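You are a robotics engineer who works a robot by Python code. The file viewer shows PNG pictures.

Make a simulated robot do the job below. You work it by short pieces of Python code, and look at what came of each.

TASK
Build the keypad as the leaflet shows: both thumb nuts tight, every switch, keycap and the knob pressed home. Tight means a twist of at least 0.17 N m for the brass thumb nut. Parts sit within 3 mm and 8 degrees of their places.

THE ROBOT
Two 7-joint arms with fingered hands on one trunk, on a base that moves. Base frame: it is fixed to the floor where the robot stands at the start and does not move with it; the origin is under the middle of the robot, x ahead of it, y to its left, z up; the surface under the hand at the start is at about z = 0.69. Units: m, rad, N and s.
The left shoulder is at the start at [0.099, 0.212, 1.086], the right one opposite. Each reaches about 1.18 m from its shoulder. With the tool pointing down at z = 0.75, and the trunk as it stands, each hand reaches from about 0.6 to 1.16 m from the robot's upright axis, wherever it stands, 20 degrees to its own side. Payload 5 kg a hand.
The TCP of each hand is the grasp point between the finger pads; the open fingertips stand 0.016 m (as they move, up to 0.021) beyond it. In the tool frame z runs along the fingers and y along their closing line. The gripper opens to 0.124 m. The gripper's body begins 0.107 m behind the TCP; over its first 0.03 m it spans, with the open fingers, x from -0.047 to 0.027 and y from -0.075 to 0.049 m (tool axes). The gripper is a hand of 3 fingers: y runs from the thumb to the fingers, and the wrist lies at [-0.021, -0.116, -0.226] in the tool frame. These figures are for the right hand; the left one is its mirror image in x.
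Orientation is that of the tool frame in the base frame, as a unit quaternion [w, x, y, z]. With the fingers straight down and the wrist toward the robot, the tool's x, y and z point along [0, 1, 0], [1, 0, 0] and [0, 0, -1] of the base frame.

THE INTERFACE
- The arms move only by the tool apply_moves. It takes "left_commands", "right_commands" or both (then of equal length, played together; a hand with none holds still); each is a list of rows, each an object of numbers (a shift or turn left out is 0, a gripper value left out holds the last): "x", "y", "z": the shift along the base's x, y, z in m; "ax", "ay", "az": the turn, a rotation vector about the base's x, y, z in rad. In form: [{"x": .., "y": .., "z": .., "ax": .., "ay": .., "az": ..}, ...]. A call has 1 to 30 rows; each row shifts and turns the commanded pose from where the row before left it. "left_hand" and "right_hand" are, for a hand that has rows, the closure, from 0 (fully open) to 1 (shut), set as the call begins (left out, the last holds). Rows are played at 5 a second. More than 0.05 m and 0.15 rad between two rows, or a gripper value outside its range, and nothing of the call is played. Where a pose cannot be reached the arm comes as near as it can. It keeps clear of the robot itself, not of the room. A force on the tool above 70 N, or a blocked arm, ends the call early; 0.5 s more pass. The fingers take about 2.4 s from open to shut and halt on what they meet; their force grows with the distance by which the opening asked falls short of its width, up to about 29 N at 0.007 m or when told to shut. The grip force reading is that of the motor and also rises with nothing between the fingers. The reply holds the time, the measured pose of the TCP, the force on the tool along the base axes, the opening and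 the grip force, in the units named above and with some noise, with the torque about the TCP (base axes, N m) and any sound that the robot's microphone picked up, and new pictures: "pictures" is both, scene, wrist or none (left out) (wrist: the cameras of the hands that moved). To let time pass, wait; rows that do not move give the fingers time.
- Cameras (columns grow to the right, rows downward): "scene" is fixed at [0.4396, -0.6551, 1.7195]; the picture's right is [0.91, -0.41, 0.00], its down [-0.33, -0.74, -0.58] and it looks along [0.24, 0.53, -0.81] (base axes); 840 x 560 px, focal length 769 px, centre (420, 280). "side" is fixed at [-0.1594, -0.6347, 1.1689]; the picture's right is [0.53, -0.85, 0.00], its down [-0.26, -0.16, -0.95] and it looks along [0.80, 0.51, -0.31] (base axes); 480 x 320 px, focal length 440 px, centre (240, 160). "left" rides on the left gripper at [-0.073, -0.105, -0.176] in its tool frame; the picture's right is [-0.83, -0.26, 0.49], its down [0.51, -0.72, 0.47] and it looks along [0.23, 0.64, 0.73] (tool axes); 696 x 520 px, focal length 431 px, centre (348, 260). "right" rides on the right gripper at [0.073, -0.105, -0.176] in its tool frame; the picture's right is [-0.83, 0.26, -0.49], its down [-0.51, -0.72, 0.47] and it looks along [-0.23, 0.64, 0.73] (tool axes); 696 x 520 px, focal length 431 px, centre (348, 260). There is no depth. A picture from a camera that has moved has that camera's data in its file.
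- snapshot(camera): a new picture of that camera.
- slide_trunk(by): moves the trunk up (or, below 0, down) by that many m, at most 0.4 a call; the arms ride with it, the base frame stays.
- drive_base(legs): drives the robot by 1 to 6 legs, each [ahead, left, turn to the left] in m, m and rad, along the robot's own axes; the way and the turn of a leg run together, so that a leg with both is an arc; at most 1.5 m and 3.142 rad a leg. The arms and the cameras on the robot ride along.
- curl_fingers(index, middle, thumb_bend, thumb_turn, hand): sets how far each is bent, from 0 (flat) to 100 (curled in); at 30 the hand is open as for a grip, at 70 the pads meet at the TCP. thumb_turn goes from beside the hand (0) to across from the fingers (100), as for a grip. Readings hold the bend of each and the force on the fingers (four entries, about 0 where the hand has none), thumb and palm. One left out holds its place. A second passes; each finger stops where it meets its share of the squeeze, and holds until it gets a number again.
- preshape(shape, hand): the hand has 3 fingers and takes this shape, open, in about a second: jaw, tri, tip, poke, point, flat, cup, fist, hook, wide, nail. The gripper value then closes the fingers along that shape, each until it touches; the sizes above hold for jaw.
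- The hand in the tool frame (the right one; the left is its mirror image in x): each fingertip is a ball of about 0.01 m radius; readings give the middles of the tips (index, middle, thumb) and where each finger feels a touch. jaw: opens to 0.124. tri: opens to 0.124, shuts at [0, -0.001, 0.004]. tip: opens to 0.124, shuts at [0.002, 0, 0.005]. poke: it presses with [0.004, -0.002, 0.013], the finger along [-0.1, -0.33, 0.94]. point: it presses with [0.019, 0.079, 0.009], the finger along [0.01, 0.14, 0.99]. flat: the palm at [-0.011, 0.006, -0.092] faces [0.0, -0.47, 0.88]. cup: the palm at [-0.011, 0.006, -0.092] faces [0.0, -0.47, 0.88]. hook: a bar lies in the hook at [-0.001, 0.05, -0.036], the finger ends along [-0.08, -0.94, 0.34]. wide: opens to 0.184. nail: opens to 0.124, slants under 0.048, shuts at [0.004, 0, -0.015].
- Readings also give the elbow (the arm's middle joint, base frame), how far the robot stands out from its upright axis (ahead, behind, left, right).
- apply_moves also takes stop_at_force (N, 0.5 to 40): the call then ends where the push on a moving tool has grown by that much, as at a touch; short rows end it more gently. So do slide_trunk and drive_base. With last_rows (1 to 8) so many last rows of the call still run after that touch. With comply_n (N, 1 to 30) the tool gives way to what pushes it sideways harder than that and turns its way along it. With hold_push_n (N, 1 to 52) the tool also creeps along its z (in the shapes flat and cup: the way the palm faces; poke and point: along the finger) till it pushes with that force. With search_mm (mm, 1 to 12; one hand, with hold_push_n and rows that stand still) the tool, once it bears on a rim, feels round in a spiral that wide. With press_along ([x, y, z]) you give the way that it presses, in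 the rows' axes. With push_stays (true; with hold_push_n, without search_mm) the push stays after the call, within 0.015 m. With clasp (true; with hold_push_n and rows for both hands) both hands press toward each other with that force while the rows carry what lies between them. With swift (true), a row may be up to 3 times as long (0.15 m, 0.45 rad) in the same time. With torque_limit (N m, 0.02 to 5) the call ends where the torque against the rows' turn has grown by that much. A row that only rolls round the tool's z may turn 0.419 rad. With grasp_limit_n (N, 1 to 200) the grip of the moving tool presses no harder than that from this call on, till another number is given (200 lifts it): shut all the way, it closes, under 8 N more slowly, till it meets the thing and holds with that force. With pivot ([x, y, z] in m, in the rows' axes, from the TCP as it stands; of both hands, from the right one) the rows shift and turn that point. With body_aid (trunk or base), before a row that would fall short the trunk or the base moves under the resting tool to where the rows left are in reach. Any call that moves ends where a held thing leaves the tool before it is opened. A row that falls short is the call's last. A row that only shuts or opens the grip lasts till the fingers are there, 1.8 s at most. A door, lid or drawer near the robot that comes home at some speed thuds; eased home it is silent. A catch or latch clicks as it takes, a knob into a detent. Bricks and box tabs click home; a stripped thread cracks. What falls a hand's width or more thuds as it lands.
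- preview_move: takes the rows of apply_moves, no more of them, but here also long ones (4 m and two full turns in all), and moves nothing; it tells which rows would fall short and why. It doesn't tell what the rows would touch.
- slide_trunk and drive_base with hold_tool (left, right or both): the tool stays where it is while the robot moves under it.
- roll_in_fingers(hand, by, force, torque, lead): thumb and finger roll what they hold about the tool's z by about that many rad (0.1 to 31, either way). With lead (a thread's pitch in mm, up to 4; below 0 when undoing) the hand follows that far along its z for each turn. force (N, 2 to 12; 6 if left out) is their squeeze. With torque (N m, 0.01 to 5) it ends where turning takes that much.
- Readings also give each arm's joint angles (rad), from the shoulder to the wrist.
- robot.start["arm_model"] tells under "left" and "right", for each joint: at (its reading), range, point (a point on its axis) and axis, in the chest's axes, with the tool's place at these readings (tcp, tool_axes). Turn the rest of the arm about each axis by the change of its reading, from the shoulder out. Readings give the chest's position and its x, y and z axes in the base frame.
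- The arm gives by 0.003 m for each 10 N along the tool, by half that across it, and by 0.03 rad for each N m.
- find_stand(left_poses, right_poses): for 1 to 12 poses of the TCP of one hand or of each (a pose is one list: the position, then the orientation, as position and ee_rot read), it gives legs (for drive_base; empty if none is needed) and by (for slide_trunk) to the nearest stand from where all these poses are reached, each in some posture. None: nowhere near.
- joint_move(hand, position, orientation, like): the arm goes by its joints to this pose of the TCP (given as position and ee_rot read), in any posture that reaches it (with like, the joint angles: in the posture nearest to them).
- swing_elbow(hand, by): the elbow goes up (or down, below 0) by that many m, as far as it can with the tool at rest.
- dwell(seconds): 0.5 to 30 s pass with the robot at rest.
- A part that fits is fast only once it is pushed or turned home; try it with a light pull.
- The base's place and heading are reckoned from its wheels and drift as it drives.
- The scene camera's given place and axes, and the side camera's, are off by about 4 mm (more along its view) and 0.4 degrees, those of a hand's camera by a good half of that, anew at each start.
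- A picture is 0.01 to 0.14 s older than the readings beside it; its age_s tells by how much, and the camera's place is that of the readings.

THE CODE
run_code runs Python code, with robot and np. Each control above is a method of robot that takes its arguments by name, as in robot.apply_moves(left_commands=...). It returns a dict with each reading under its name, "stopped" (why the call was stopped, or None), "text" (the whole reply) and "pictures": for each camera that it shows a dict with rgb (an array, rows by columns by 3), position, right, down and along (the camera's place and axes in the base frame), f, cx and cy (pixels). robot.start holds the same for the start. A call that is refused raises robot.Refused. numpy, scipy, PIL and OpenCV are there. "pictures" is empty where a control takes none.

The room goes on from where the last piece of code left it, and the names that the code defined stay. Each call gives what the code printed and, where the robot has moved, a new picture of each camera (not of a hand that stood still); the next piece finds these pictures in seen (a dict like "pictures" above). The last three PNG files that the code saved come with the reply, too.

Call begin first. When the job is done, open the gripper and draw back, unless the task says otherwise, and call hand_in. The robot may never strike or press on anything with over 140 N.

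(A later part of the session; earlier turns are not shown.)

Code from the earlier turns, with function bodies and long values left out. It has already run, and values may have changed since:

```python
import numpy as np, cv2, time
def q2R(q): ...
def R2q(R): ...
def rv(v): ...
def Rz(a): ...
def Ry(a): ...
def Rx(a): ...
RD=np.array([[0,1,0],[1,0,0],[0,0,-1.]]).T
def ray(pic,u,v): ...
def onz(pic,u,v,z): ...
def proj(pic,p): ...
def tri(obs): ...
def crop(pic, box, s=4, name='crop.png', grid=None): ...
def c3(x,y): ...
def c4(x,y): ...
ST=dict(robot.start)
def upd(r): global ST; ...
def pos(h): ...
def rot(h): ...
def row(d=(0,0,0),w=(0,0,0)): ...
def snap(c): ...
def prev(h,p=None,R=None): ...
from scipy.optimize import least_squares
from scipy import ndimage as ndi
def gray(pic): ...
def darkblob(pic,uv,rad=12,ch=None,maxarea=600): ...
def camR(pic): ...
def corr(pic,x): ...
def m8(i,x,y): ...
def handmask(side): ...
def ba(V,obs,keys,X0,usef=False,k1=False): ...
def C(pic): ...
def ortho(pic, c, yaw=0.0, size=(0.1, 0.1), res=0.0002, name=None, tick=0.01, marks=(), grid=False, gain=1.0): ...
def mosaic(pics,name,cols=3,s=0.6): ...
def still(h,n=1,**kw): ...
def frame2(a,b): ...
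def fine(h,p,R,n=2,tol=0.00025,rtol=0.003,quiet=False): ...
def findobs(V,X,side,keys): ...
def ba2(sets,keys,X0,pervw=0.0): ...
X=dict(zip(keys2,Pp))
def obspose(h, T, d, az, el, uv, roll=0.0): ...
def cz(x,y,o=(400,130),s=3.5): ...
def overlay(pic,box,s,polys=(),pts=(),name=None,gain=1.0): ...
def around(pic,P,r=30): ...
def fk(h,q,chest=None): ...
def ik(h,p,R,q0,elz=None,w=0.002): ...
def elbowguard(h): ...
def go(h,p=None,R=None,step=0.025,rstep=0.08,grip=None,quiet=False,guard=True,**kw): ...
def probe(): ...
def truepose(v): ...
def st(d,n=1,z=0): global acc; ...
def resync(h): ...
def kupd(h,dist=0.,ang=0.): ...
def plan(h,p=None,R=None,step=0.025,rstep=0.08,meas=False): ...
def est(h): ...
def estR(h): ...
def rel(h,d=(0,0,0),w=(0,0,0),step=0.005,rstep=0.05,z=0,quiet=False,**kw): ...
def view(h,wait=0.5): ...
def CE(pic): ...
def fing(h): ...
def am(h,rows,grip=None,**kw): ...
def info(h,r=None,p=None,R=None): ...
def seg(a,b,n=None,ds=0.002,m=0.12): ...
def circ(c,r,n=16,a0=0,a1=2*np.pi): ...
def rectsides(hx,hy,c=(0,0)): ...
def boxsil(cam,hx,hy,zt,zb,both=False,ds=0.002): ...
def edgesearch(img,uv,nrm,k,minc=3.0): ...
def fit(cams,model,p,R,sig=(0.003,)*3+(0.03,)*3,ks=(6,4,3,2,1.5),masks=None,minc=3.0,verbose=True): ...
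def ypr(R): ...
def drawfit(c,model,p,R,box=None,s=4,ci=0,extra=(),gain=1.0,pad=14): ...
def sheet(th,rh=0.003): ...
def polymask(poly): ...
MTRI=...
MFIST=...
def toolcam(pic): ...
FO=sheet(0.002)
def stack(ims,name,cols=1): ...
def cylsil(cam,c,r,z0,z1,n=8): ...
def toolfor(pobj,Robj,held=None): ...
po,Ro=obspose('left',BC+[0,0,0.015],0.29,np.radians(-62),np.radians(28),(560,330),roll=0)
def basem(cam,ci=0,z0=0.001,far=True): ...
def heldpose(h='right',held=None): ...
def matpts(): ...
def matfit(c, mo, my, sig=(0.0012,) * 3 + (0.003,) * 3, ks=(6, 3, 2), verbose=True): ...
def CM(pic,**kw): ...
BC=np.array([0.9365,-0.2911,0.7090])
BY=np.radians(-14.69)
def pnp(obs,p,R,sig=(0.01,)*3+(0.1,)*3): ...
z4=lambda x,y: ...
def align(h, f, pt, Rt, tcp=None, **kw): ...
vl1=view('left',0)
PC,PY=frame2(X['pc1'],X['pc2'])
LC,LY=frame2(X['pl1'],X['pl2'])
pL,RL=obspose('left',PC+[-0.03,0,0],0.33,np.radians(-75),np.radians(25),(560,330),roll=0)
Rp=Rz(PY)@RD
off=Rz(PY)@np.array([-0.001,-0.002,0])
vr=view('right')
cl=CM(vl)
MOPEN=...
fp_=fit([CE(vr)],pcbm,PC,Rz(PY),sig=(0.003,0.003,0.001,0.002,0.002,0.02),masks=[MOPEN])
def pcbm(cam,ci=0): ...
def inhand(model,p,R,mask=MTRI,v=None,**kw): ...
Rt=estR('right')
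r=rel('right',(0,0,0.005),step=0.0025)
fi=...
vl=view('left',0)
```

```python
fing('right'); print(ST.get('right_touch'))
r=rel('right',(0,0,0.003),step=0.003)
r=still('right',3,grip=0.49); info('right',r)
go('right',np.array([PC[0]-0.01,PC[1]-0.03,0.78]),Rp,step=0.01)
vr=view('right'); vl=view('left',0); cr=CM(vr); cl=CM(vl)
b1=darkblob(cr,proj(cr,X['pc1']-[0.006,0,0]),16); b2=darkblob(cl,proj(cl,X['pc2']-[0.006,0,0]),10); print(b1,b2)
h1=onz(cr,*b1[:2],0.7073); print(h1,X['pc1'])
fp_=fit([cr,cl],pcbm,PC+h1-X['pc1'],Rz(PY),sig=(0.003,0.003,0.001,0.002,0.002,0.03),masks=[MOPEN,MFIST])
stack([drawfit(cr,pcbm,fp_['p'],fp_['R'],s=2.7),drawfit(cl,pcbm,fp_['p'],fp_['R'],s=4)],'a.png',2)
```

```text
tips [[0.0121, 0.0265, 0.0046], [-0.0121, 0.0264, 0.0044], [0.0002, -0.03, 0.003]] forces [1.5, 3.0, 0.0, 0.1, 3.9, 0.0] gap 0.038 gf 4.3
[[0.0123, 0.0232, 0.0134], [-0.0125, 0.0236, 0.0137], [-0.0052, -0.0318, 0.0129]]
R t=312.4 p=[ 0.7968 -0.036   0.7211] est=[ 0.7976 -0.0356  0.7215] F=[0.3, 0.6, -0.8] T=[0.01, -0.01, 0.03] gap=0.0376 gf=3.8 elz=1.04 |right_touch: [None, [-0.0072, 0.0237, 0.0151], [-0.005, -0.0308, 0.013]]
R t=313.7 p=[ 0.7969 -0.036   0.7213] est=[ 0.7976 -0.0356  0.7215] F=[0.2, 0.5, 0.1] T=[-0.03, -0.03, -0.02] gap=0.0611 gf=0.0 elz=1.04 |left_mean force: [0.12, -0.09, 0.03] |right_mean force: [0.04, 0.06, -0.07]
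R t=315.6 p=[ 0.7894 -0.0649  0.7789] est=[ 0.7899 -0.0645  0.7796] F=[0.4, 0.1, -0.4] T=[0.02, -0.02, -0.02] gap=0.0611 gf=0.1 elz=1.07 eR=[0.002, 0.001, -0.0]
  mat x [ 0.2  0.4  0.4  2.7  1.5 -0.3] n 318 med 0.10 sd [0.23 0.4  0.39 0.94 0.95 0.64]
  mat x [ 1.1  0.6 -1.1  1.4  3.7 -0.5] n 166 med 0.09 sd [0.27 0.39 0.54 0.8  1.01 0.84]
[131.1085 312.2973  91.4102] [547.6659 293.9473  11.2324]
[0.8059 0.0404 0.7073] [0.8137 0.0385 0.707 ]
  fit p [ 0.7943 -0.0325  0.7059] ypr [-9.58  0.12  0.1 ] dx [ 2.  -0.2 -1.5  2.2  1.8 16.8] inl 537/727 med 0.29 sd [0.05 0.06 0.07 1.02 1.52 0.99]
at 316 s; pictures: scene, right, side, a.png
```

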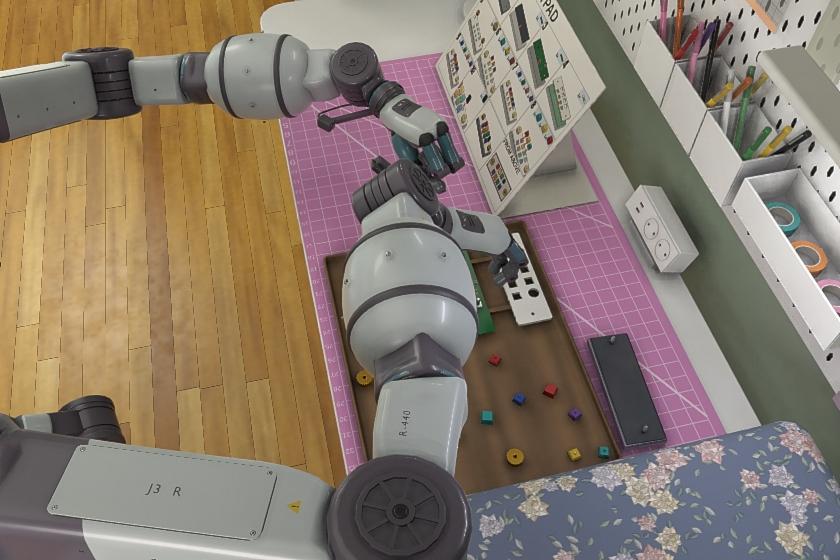

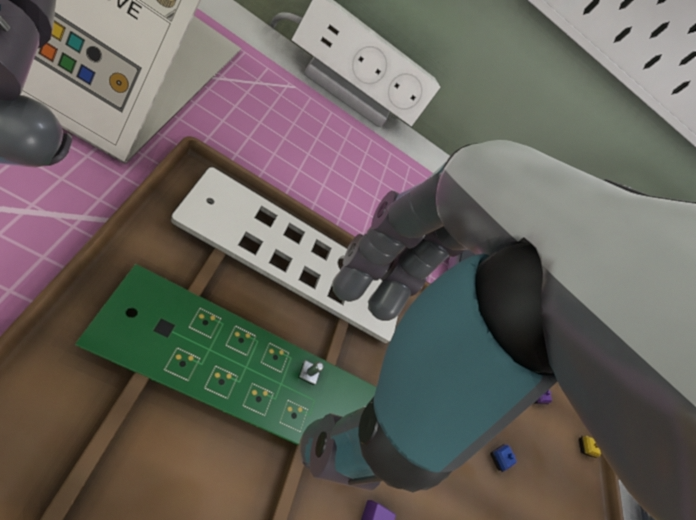

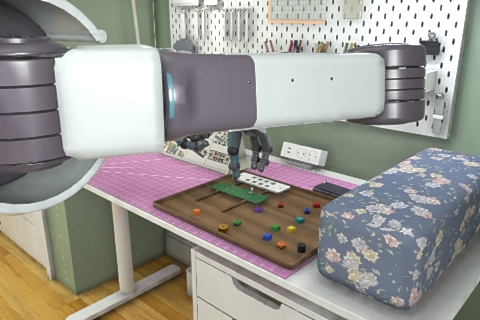

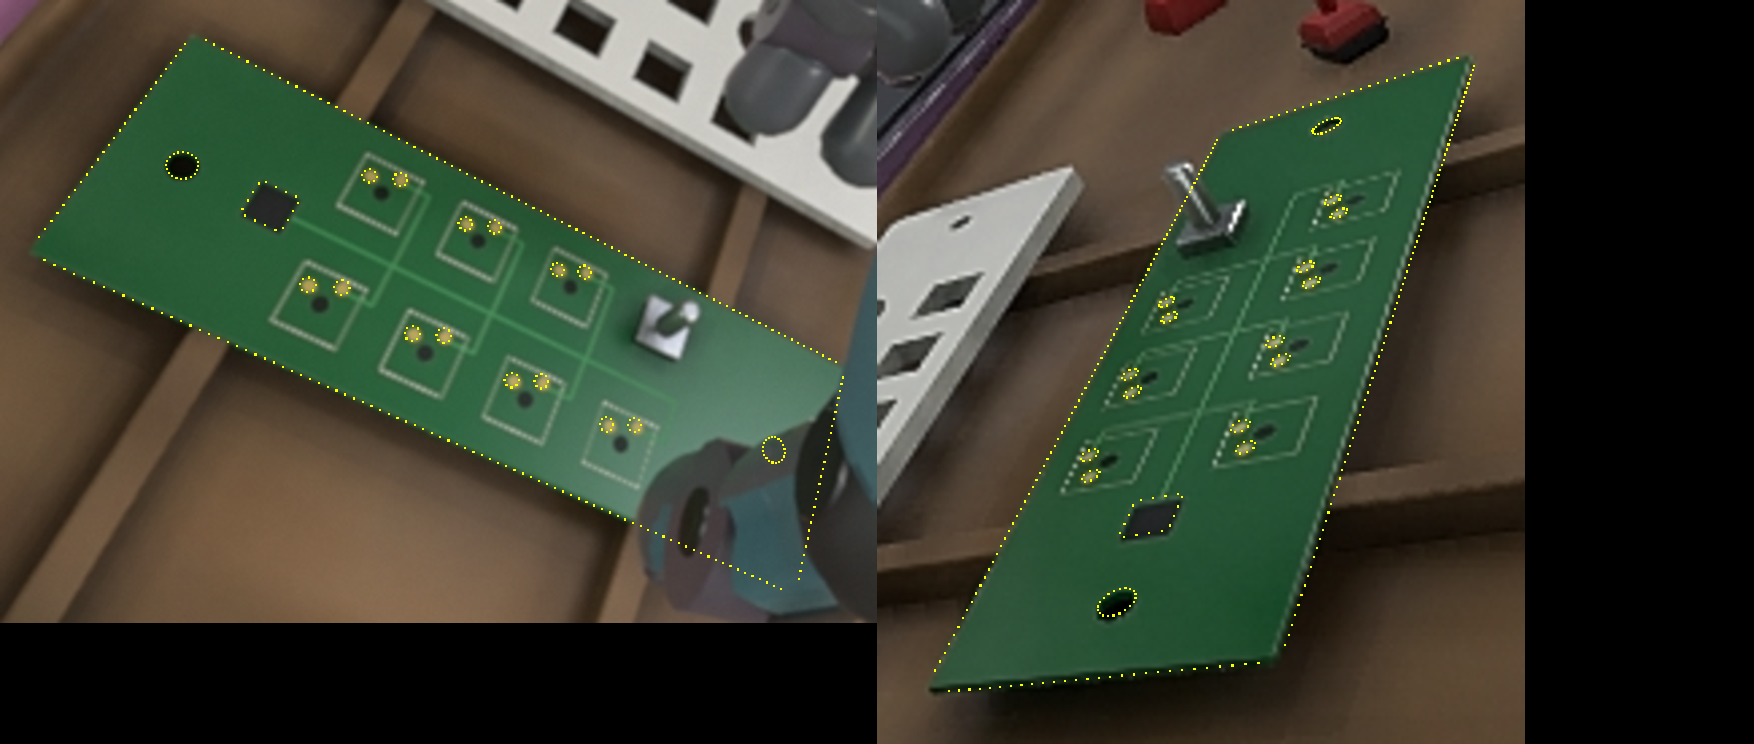

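```python
PC=fp_['p'].copy(); PC[2]=0.7063; PY=np.radians(ypr(fp_['R'])[0])
ortho(cr,[PC[0],PC[1],0.7047],PY,(0.24,0.14),0.0002,'b.png',grid=True)
TIL=np.radians(7)
Rg=Rz(PY)@Rx(-TIL)@Ry(np.radians(-2))@RD
pg=PC+Rz(PY)@np.array([0.0005,-0.002,0])+[0,0,0.053*np.tan(TIL)+0.0002-0.0008+0.0047-0.0013]
print(pg)
go('right',pg+[0,0,0.03],Rg,step=0.01,rstep=0.04,grip=0.46)
r=go('right',pg+[0,0,0.002],Rg,step=0.003,stop_at_force=3)
upd(robot.preshape(shape='poke',hand='left')); print(ST['left_fingertips'])
Rl=Rz(PY-np.pi/2+0.15)@Ry(np.radians(-25))@RD
ptip=PC+Rz(PY)@np.array([0,0.081,0])
def tcp_for_tip(h,c,R): return np.asarray(c)-R@np.array(ST[h+'_fingertips'][0])
pl=tcp_for_tip('left',ptip+[0,0,0.0095+0.012],Rl); print(pl)
prev('left',pl+[0,0.02,0.03],Rl)
go('left',pl+[0,0.03,0.04],Rl,step=0.01,rstep=0.05)
go('left',pl,Rl,step=0.006,stop_at_force=3)
vr=view('right'); vl=view('left',0)
```

```text
[ 0.7945 -0.0346  0.7156]
R t=317.4 p=[ 0.7958 -0.0363  0.7456] est=[ 0.795  -0.0353  0.7456] F=[-1.2, 0.5, -0.8] T=[-0.02, -0.01, 0.01] gap=0.0660 gf=0.0 elz=1.06 eR=[0.002, 0.003, -0.003]
R t=319.7 p=[ 0.7944 -0.0337  0.718 ] est=[ 0.7945 -0.0343  0.7177] F=[-0.8, -0.2, -0.6] T=[0.0, -0.03, 0.0] gap=0.0660 gf=0.1 elz=1.05 eR=[0.003, -0.001, 0.001]
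[[-0.0042, 0.0054, 0.0045], [0.0129, -0.0038, -0.0499], [-0.0151, -0.0009, -0.0452]]
[0.8121 0.0541 0.7296]
every row is in reach
left fingertips at the last pose, as now bent (base frame): [[0.809, 0.068, 0.757], [0.827, 0.099, 0.803], [0.8, 0.095, 0.8]]
L t=324.1 p=[0.8133 0.0857 0.7703] est=[0.8129 0.0851 0.77  ] F=[-0.3, 0.4, -0.1] T=[-0.02, 0.02, 0.04] gap=0.0000 gf=0.2 elz=0.90 eR=[0.001, 0.004, -0.002]
L t=326.6 p=[0.8113 0.0534 0.7292] est=[0.8117 0.0538 0.7294] F=[-0.5, 0.1, -0.1] T=[-0.02, -0.04, 0.04] gap=0.0000 gf=0.1 elz=0.88 eR=[0.003, 0.002, -0.002]
at 327 s; pictures: scene, right, left, side, b.png
```

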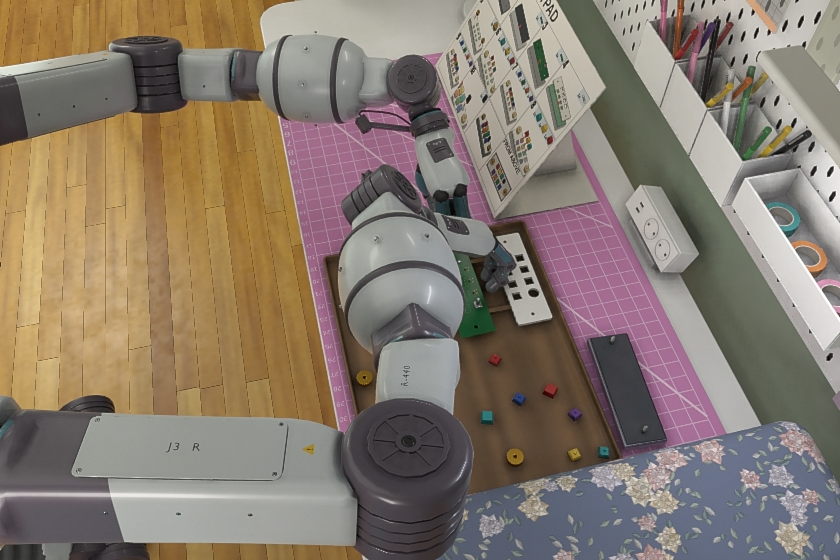

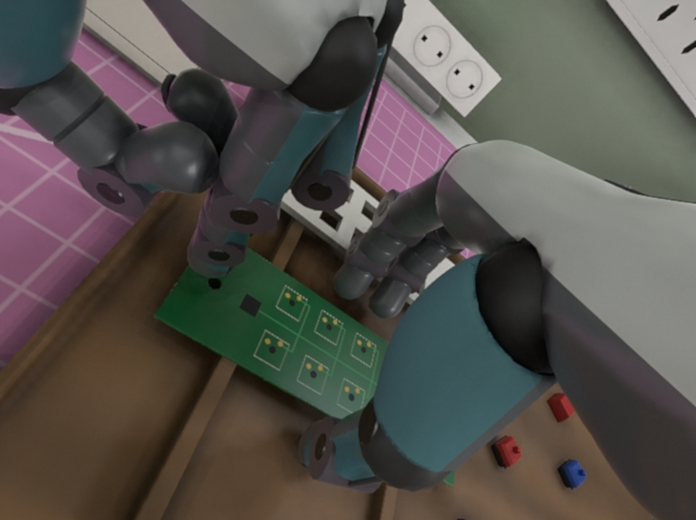

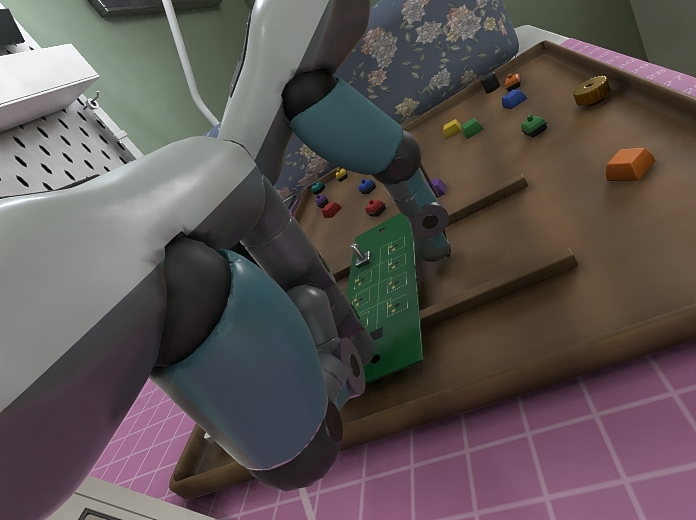

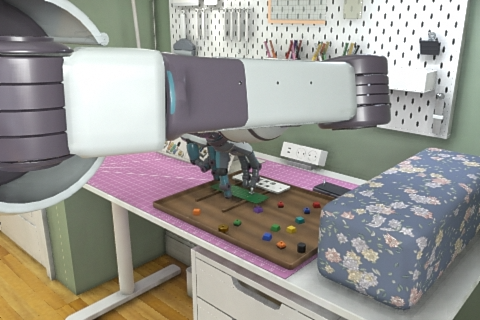

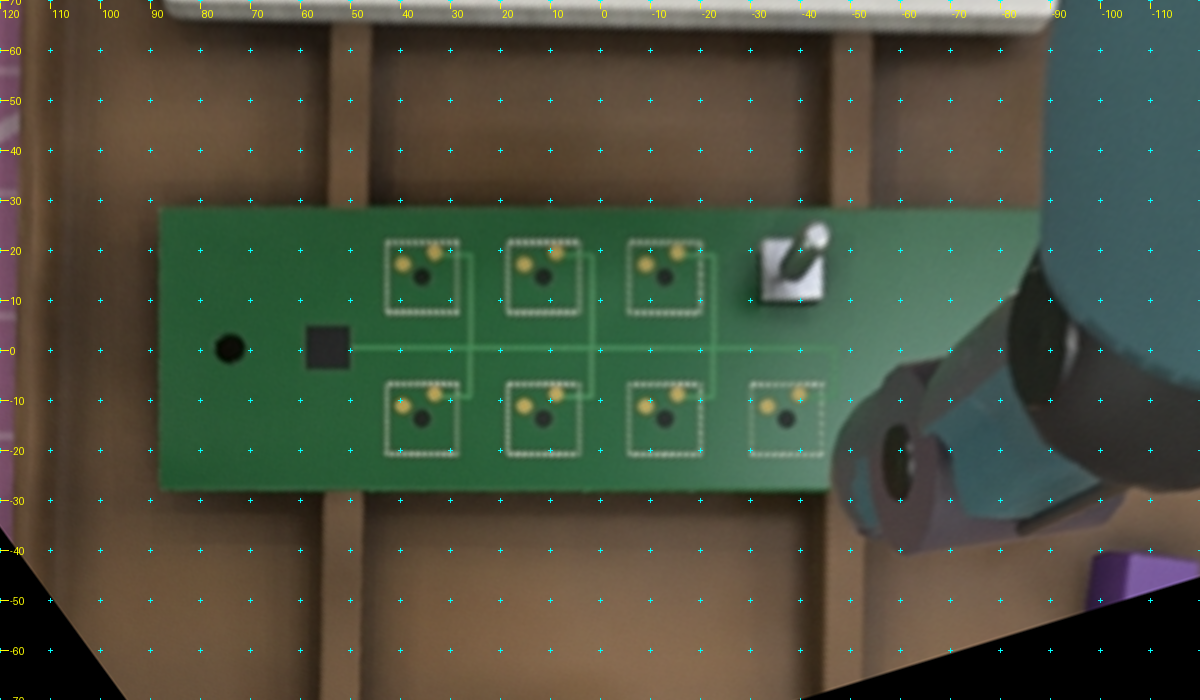

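```python
ML=MOPEN|polymask([(0,0),(420,0),(350,205),(285,205),(250,262),(225,300),(180,275),(0,200)])
Rt=estR('right'); fi=inhand(pcbm,Rt.T@(PC-est('right')),Rt.T@Rz(PY),mask=ML,ks=(5,3,2,1.5))
rel('left',(0,0,-0.009),step=0.003,stop_at_force=2)
for i in range(8):
    fi=inhand(pcbm,fi['p'],fi['R'],mask=ML,ks=(4,3,2,1.5),sig=(0.002,)*3+(0.05,)*3,v=view('right',0.5))
    if ypr(RD@fi['R'])[2]<1.3: break
    r=rel('left',(0,0,-0.0008),quiet=True,stop_at_force=2)
    if r['stopped']: break
info('left'); fing('left')
vr=view('right'); vl=view('left',0)
stack([drawfit(toolcam(vr),pcbm,fi['p'],fi['R'],s=2.7),crop(vl,(300,170,500,400),4,None)],'a.png',2)
```

```text
t=327.1 inhand [ 1.65 -0.12 10.8 ] ypr [0.6  2.71 6.99] inl 128/186 gap 0.066 sd [0.1 0.2 0.4 6.1 9.2 4.7]
L t=328.2 p=[0.8134 0.0542 0.7193] est=[0.8123 0.0539 0.72  ] F=[0.8, -0.4, 0.2] T=[-0.06, 0.01, -0.01] gap=0.0000 gf=0.1 elz=0.87
  t=328.8 inhand [ 1.41 -0.25 10.58] ypr [0.09 2.6  6.09] inl 136/185 gap 0.066 sd [0.1 0.3 0.4 6.2 8.6 4.4]
  t=329.7 inhand [ 1.49 -0.37 10.41] ypr [0.2  2.62 6.41] inl 136/186 gap 0.066 sd [0.1 0.2 0.4 6.1 8.1 4.2]
  t=330.6 inhand [ 1.46 -0.35 10.45] ypr [0.19 2.66 6.36] inl 132/186 gap 0.066 sd [0.1 0.2 0.4 6.2 8.2 4.2]
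  t=331.8 inhand [2.97 0.15 7.2 ] ypr [-0.19  2.91  1.23] inl 109/185 gap 0.066 sd [ 0.1  0.2  0.4  7.  11.   5.4]
L t=331.8 p=[0.8119 0.0525 0.7194] est=[0.8123 0.0534 0.7179] F=[0.5, -0.7, 0.6] T=[0.0, 0.0, 0.01] gap=0.0000 gf=0.1 elz=0.87
  tips [[-0.005, -0.0005, 0.0036], [0.0128, -0.0035, -0.0553], [-0.0084, -0.0047, -0.05]] forces [0.6, 0.0, 0.0, 0.1, 0.0, 0.1] gap 0.0 gf 0.1
at 332 s; pictures: scene, left, side, a.png
```

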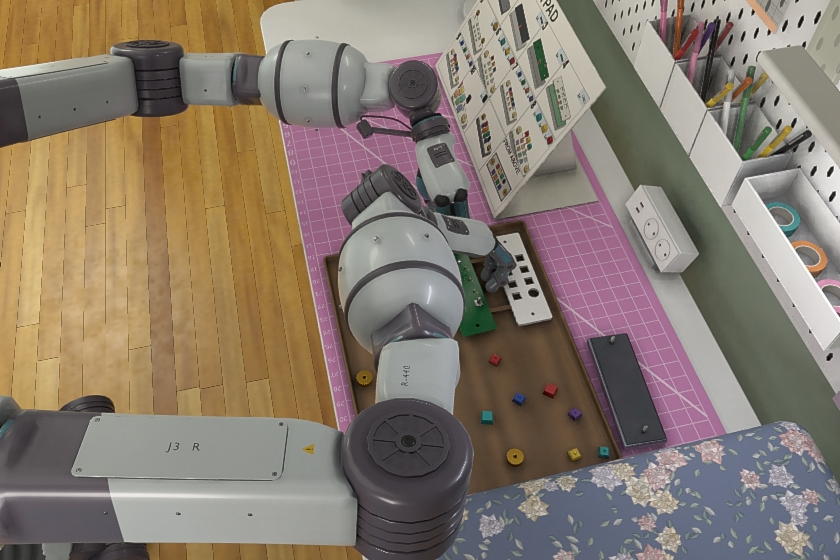

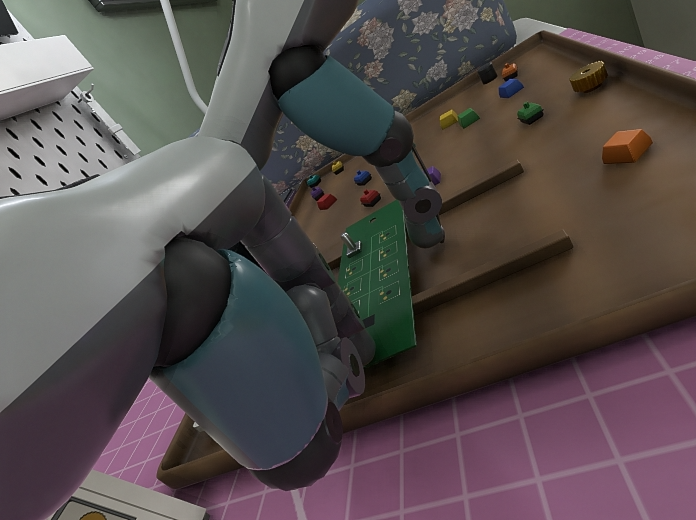

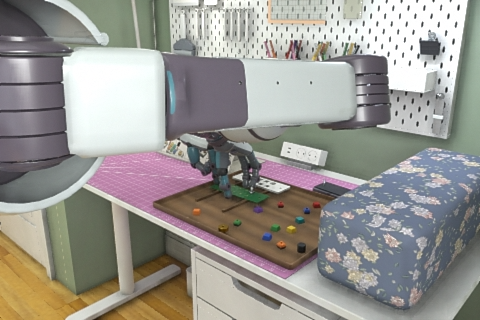

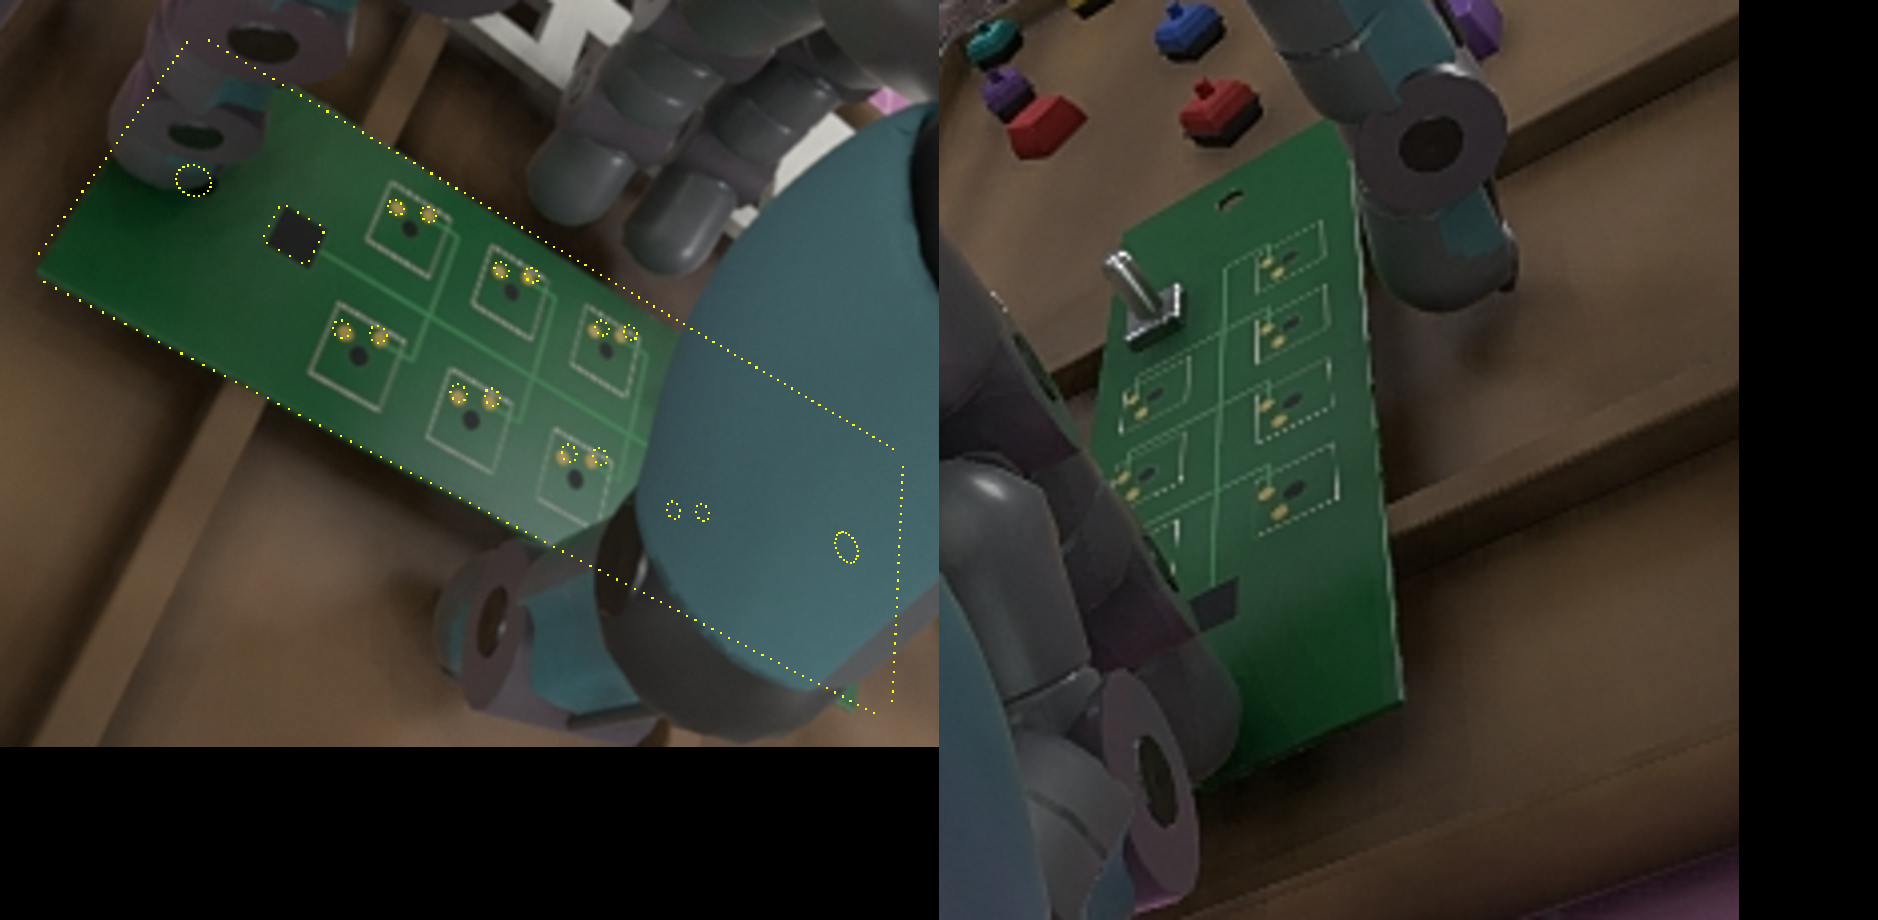

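```python
PADS=np.array([(x+dx,y+dy,0) for x in (0.014,-0.014) for y in (0.036,0.012,-0.012,-0.036) if not(x>0 and y<-0.03) for dx,dy in ((0.00254,0.00381),(0.00508,-0.00254))])
def padpts(c,p,R,mask=None):
    a=np.asarray(c['rgb']).astype(float); y=ndi.gaussian_filter(a[...,0]-a[...,2],0.8)
    mx=(y==ndi.maximum_filter(y,7))&(y>18)&(ndi.gaussian_filter(a[...,1]-a[...,0]*0.85,0.8)>0)
    pts=[]
    for v,u in zip(*np.nonzero(mx)):
        if u<6 or v<6 or u>689 or v>513 or (mask is not None and mask[v,u]): continue
        w=y[v-5:v+6,u-5:u+6]; bg=np.percentile(w,30)
        if w[5,5]-bg<15: continue
        w=np.clip(w-(bg+w[5,5])/2,0,None); yy,xx=np.mgrid[-5:6,-5:6]; w*=(xx**2+yy**2<=22); pts.append((u+(w*xx).sum()/w.sum(),v+(w*yy).sum()/w.sum()))
    pts=np.array(pts); uv=proj(c,PADS@R.T+p); best=None
    for q in pts:
        for u in uv:
            if np.linalg.norm(q-u)<12:
                d=np.linalg.norm((uv+q-u)[:,None]-pts[None],axis=2); sc=np.exp(-(d.min(1)/3.5)**2).sum()
                if best is None or sc>best[0]: best=(sc,d)
    d=best[1]; return [(c,PADS[i],pts[d[i].argmin()]) for i in range(len(PADS)) if d[i].min()<4.5]
def pcbfit(c,p,R,mask,verbose=True):
    ob=padpts(c,p,R,mask)
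    def res(x): return np.r_[np.concatenate([proj(c,p+x[:3]+rv(x[3:])@R@P)-uv for c,P,uv in ob]),0.2*x/np.array([0.005]*3+[0.1]*3)]
    s=least_squares(res,np.zeros(6),x_scale=1e-3); p=p+s.x[:3]; R=rv(s.x[3:])@R
    f=fit([c],pcbm,p,R,masks=[mask],ks=(2,1.5,1.2),verbose=False); f['pads']=len(ob); f['padres']=np.abs(s.fun[:-6]).mean()
    return f
def pcbhand(fi,mask=MTRI,v=None):
    v=v or view('right',0); f=pcbfit(toolcam(v),fi['p'],fi['R'],mask)
    print('  t=%.1f inhand'%ST['time_s'],np.round(f['p']*1000,2),'ypr',np.round(ypr(RD@f['R']),2),'pads %d %.2f inl %d/%d'%(f['pads'],f['padres'],f['inl'],f['n']),'gap',ST['right_finger_gap'])
    return f
fi=pcbhand(fi,ML,vr)
drawfit(toolcam(vr),pcbm,fi['p'],fi['R'],s=3).save('a.png')
```

```text
t=332.3 inhand [2.77 0.79 9.95] ypr [1.28 2.47 5.72] pads 12 0.08 inl 138/188 gap 0.066
at 332 s; pictures: a.png
```

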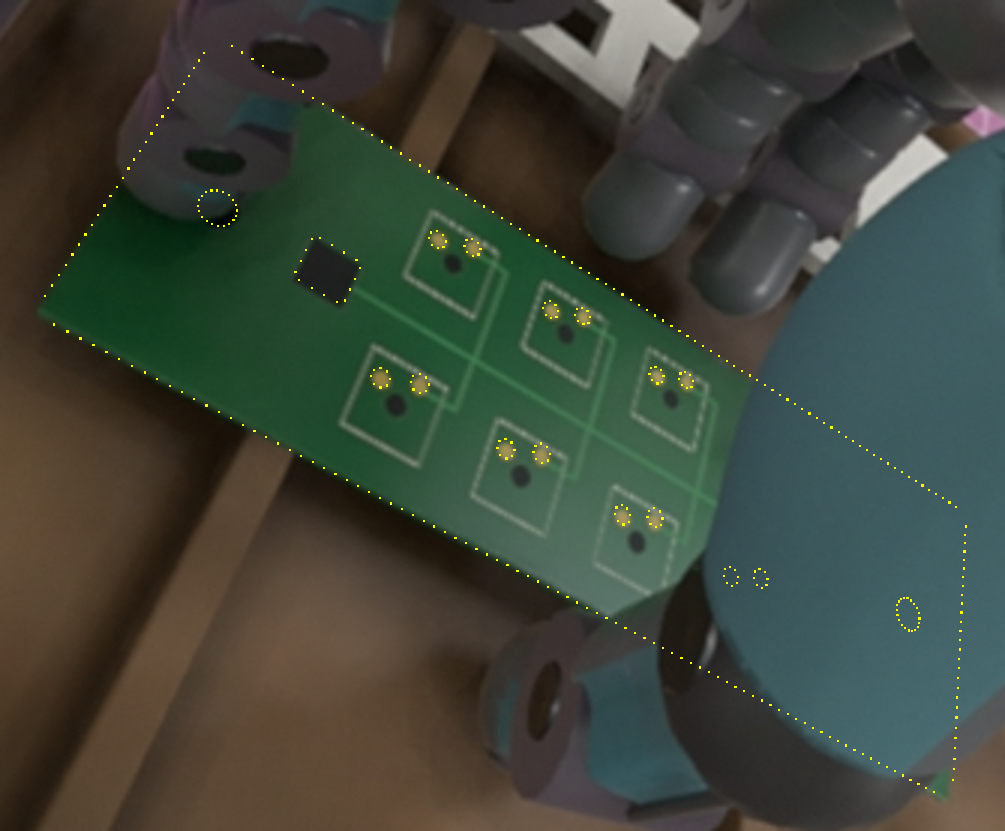

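```python
for i in range(9):
    r=rel('left',(0,0,-0.0007),quiet=True)
    fi=pcbhand(fi,ML,view('right',0.5)); print('    ',ST['left_finger forces'][0],ST['left_wrist_force'],ST['right_finger forces'])
    if ypr(RD@fi['R'])[2]<0.9 or ST['left_finger forces'][0]>3: break
info('left'); fing('left')
vr=view('right',0); vl=view('left',0)
stack([drawfit(toolcam(vr),pcbm,fi['p'],fi['R'],s=2.7),crop(vl,(300,170,500,400),4,None)],'a.png',2)
```

```text
t=333.1 inhand [2.68 0.63 9.9 ] ypr [1.1  2.37 5.68] pads 12 0.09 inl 139/188 gap 0.066
     0.7 [0.4, 0.7, 1.2] [0.1, 0.1, 0.1, 0.0, 0.0, 0.0]
  t=334.1 inhand [ 2.23 -0.06  6.65] ypr [0.48 2.61 2.68] pads 11 0.08 inl 132/182 gap 0.066
     0.5 [0.2, 0.2, 0.6] [0.1, 0.0, 0.1, 0.1, 0.1, 0.0]
  t=335.1 inhand [1.45 0.5  5.28] ypr [1.05 2.6  1.31] pads 11 0.09 inl 135/176 gap 0.066
     0.7 [-0.1, -0.2, 1.2] [0.0, 0.0, 0.1, 0.0, 0.1, 0.0]
  t=336.2 inhand [1.43 0.43 5.73] ypr [0.94 2.51 1.61] pads 11 0.08 inl 134/176 gap 0.066
     0.8 [-0.2, -0.4, -0.3] [0.1, 0.0, 0.0, 0.0, 0.0, 0.1]
  t=337.2 inhand [2.21 1.67 4.36] ypr [ 2.02  2.43 -0.16] pads 10 0.08 inl 131/169 gap 0.066
     0.5 [0.4, -0.3, 0.8] [0.0, 0.0, 0.0, 0.0, 0.0, 0.1]
L t=337.2 p=[0.8107 0.0536 0.7141] est=[0.8119 0.0533 0.7141] F=[0.4, -0.3, 0.8] T=[0.01, 0.01, -0.01] gap=0.0000 gf=0.1 elz=0.87
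  tips [[-0.0035, 0.0022, 0.0042], [0.0128, -0.0035, -0.0553], [-0.0085, -0.005, -0.0493]] forces [0.5, 0.0, 0.1, 0.0, 0.0, 0.1] gap 0.0 gf 0.1
at 337 s; pictures: scene, left, side, a.png
```

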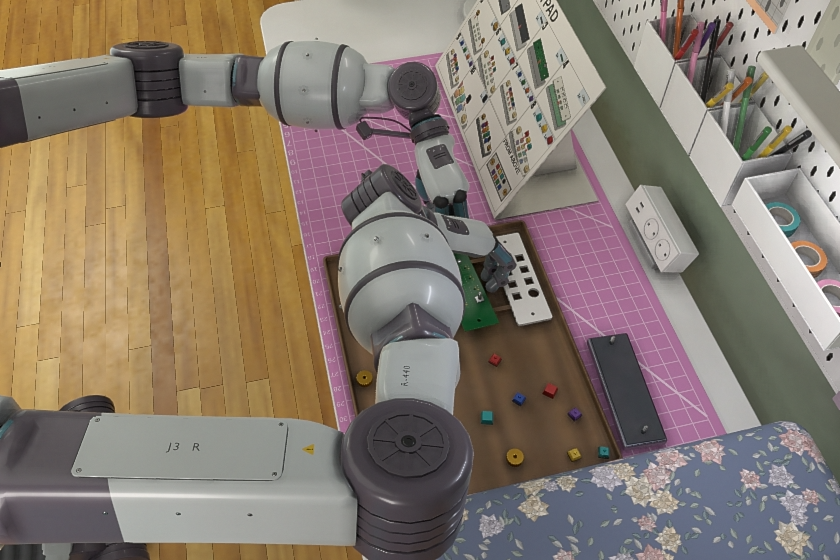

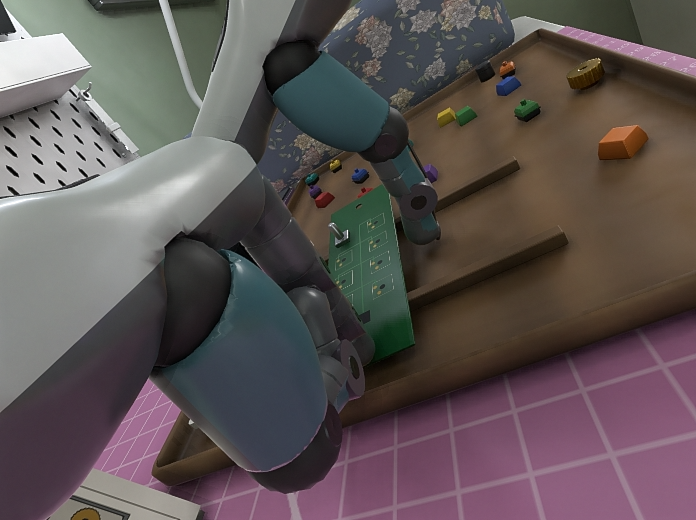

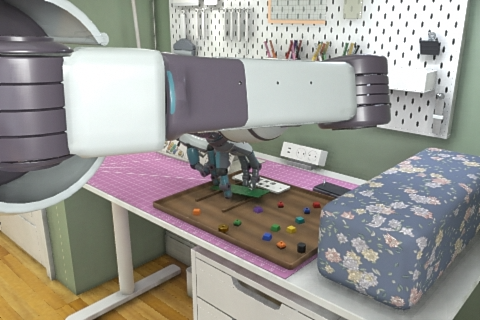

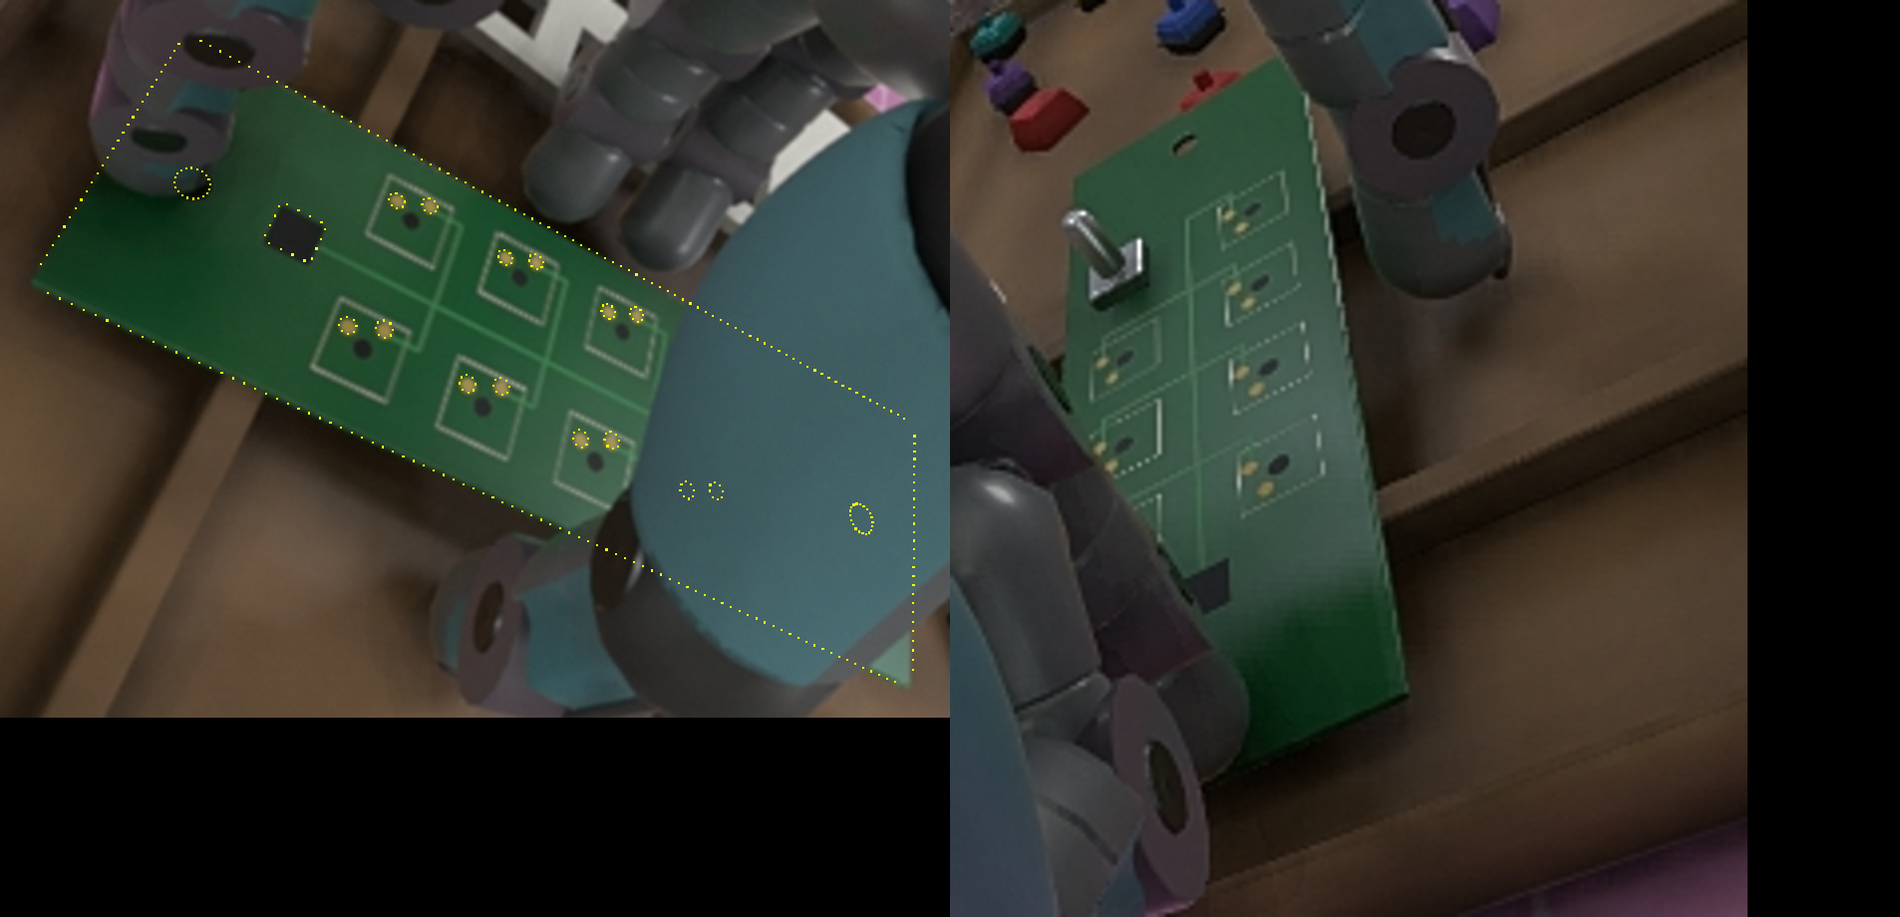

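```python
Rt=estR('right')
rel('right',Rt@np.array([0,0.0022,0.0018]),Rt@np.array([0,0,-np.radians(1.9)]),step=0.001,z=1)
fi['p']=fi['p']-np.array([0,0.0022,0.0018]); fi['R']=RD@Rz(np.radians(-1.9))@RD@fi['R']
fi=pcbhand(fi,ML,view('right',0.5)); fing('right')
```

```text
R t=338.6 p=[ 0.7961 -0.033   0.7144] est=[ 0.7965 -0.0344  0.7156] F=[0.4, -0.3, 0.7] T=[0.01, 0.01, 0.03] gap=0.0660 gf=0.1 elz=1.05 |left_touch: [[-0.0044, 0.0006, 0.0129], None, None]
  t=339.1 inhand [ 1.1  -0.22  2.42] ypr [-0.68  3.    0.7 ] pads 9 0.09 inl 134/174 gap 0.066
  tips [[0.0123, 0.0428, 0.0046], [-0.0125, 0.0424, 0.005], [0.0002, -0.0444, 0.0037]] forces [0.0, 0.0, 0.0, 0.0, 0.0, 0.0] gap 0.066 gf 0.1
at 339 s; pictures: scene, side
```

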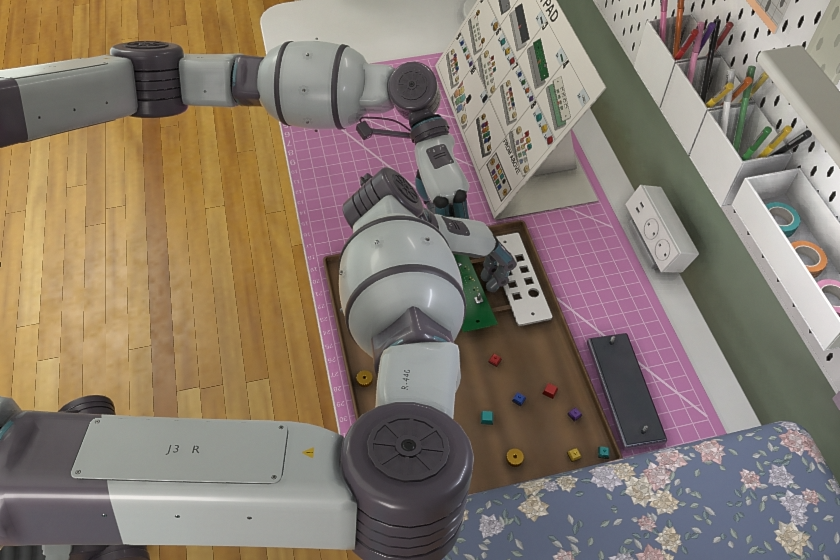

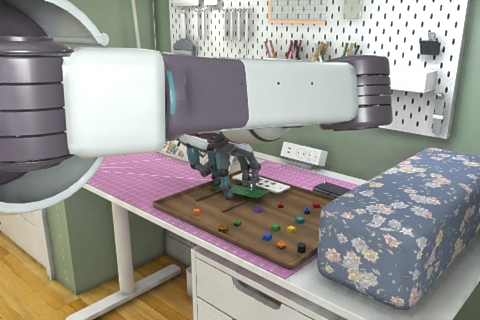

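```python
r=still('right',4,grip=1.0,grasp_limit_n=6); info('right',r); fing('right')
fi=pcbhand(fi,ML)
rel('left',(0,0.004,0.008),step=0.004,quiet=True); 
rel('left',(0.0,0.04,0.04),step=0.015)
fi=pcbhand(fi,MTRI)
r=rel('right',(0,0,0.004),step=0.002); 
for i in range(4):
    fi=pcbhand(fi,MTRI); r=upd(robot.dwell(seconds=1.0)); print('   ',r.get('right_touch'))
```

```text
R t=340.9 p=[ 0.7961 -0.0331  0.7143] est=[ 0.7965 -0.0344  0.7156] F=[-0.4, 0.1, -0.5] T=[0.03, -0.03, 0.02] gap=0.0514 gf=6.7 elz=1.05 |left_mean force: [-0.02, 0.21, 0.73] |left_touch: [[-0.0039, 0.0008, 0.0134], None, None] |right_mean force: [-0.18, 0.02, 0.1] |right_touch: [[0.0143, 0.0263, 0.0049], [-0.0122, 0.0277, 0.0038], [-0.0006, -0.0293, 0.0027]]
  tips [[0.0122, 0.0347, 0.0045], [-0.0124, 0.035, 0.006], [0.0, -0.038, 0.0039]] forces [2.9, 2.7, 0.1, 0.1, 5.5, 0.1] gap 0.0514 gf 6.7
  t=340.9 inhand [ 1.08 -0.83  1.88] ypr [-1.17  2.9   0.1 ] pads 9 0.08 inl 132/174 gap 0.0514
L t=343.3 p=[0.8124 0.0962 0.7619] est=[0.8121 0.0969 0.7622] F=[0.8, 0.1, 0.1] T=[0.0, -0.02, 0.05] gap=0.0000 gf=0.1 elz=0.89 |right_touch: [[0.0122, 0.0275, 0.0042], [-0.0122, 0.0274, 0.0042], [-0.0021, -0.0289, 0.0028]]
  t=343.3 inhand [ 0.61 -0.75  1.95] ypr [-0.02  3.49  0.26] pads 9 0.08 inl 185/230 gap 0.0509
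R t=344.1 p=[ 0.7956 -0.034   0.7209] est=[ 0.7963 -0.0343  0.7199] F=[0.0, -1.0, -0.4] T=[0.01, 0.02, -0.06] gap=0.0515 gf=6.1 elz=1.05 |right_touch: [[0.0134, 0.0267, 0.0046], [-0.0119, 0.0269, 0.0035], [-0.0002, -0.0287, 0.0019]]
  t=344.1 inhand [ 1.2  -0.99  1.7 ] ypr [-1.29  3.78 -0.62] pads 10 0.08 inl 193/232 gap 0.0515
    [[0.0132, 0.0273, 0.0049], [-0.0125, 0.027, 0.0044], [0.0007, -0.029, 0.0025]]
  t=345.1 inhand [ 1.2  -0.82  1.68] ypr [-1.06  3.89 -0.55] pads 10 0.08 inl 186/232 gap 0.0515
    [[0.0131, 0.0261, 0.0045], [-0.0123, 0.0269, 0.0038], [-0.0004, -0.0292, 0.0022]]
  t=346.1 inhand [ 1.13 -1.09  1.55] ypr [-1.2   3.94 -0.66] pads 10 0.09 inl 191/232 gap 0.0518
    [[0.0133, 0.0277, 0.0051], [-0.0118, 0.0272, 0.0039], [0.0002, -0.0286, 0.002]]
  t=347.1 inhand [ 1.12 -1.08  1.56] ypr [-1.18  3.95 -0.64] pads 10 0.08 inl 192/232 gap 0.0518
    [[0.0125, 0.0276, 0.0044], [-0.0117, 0.0272, 0.0043], [0.0, -0.0288, 0.0014]]
at 348 s; pictures: scene, right, left, side
```

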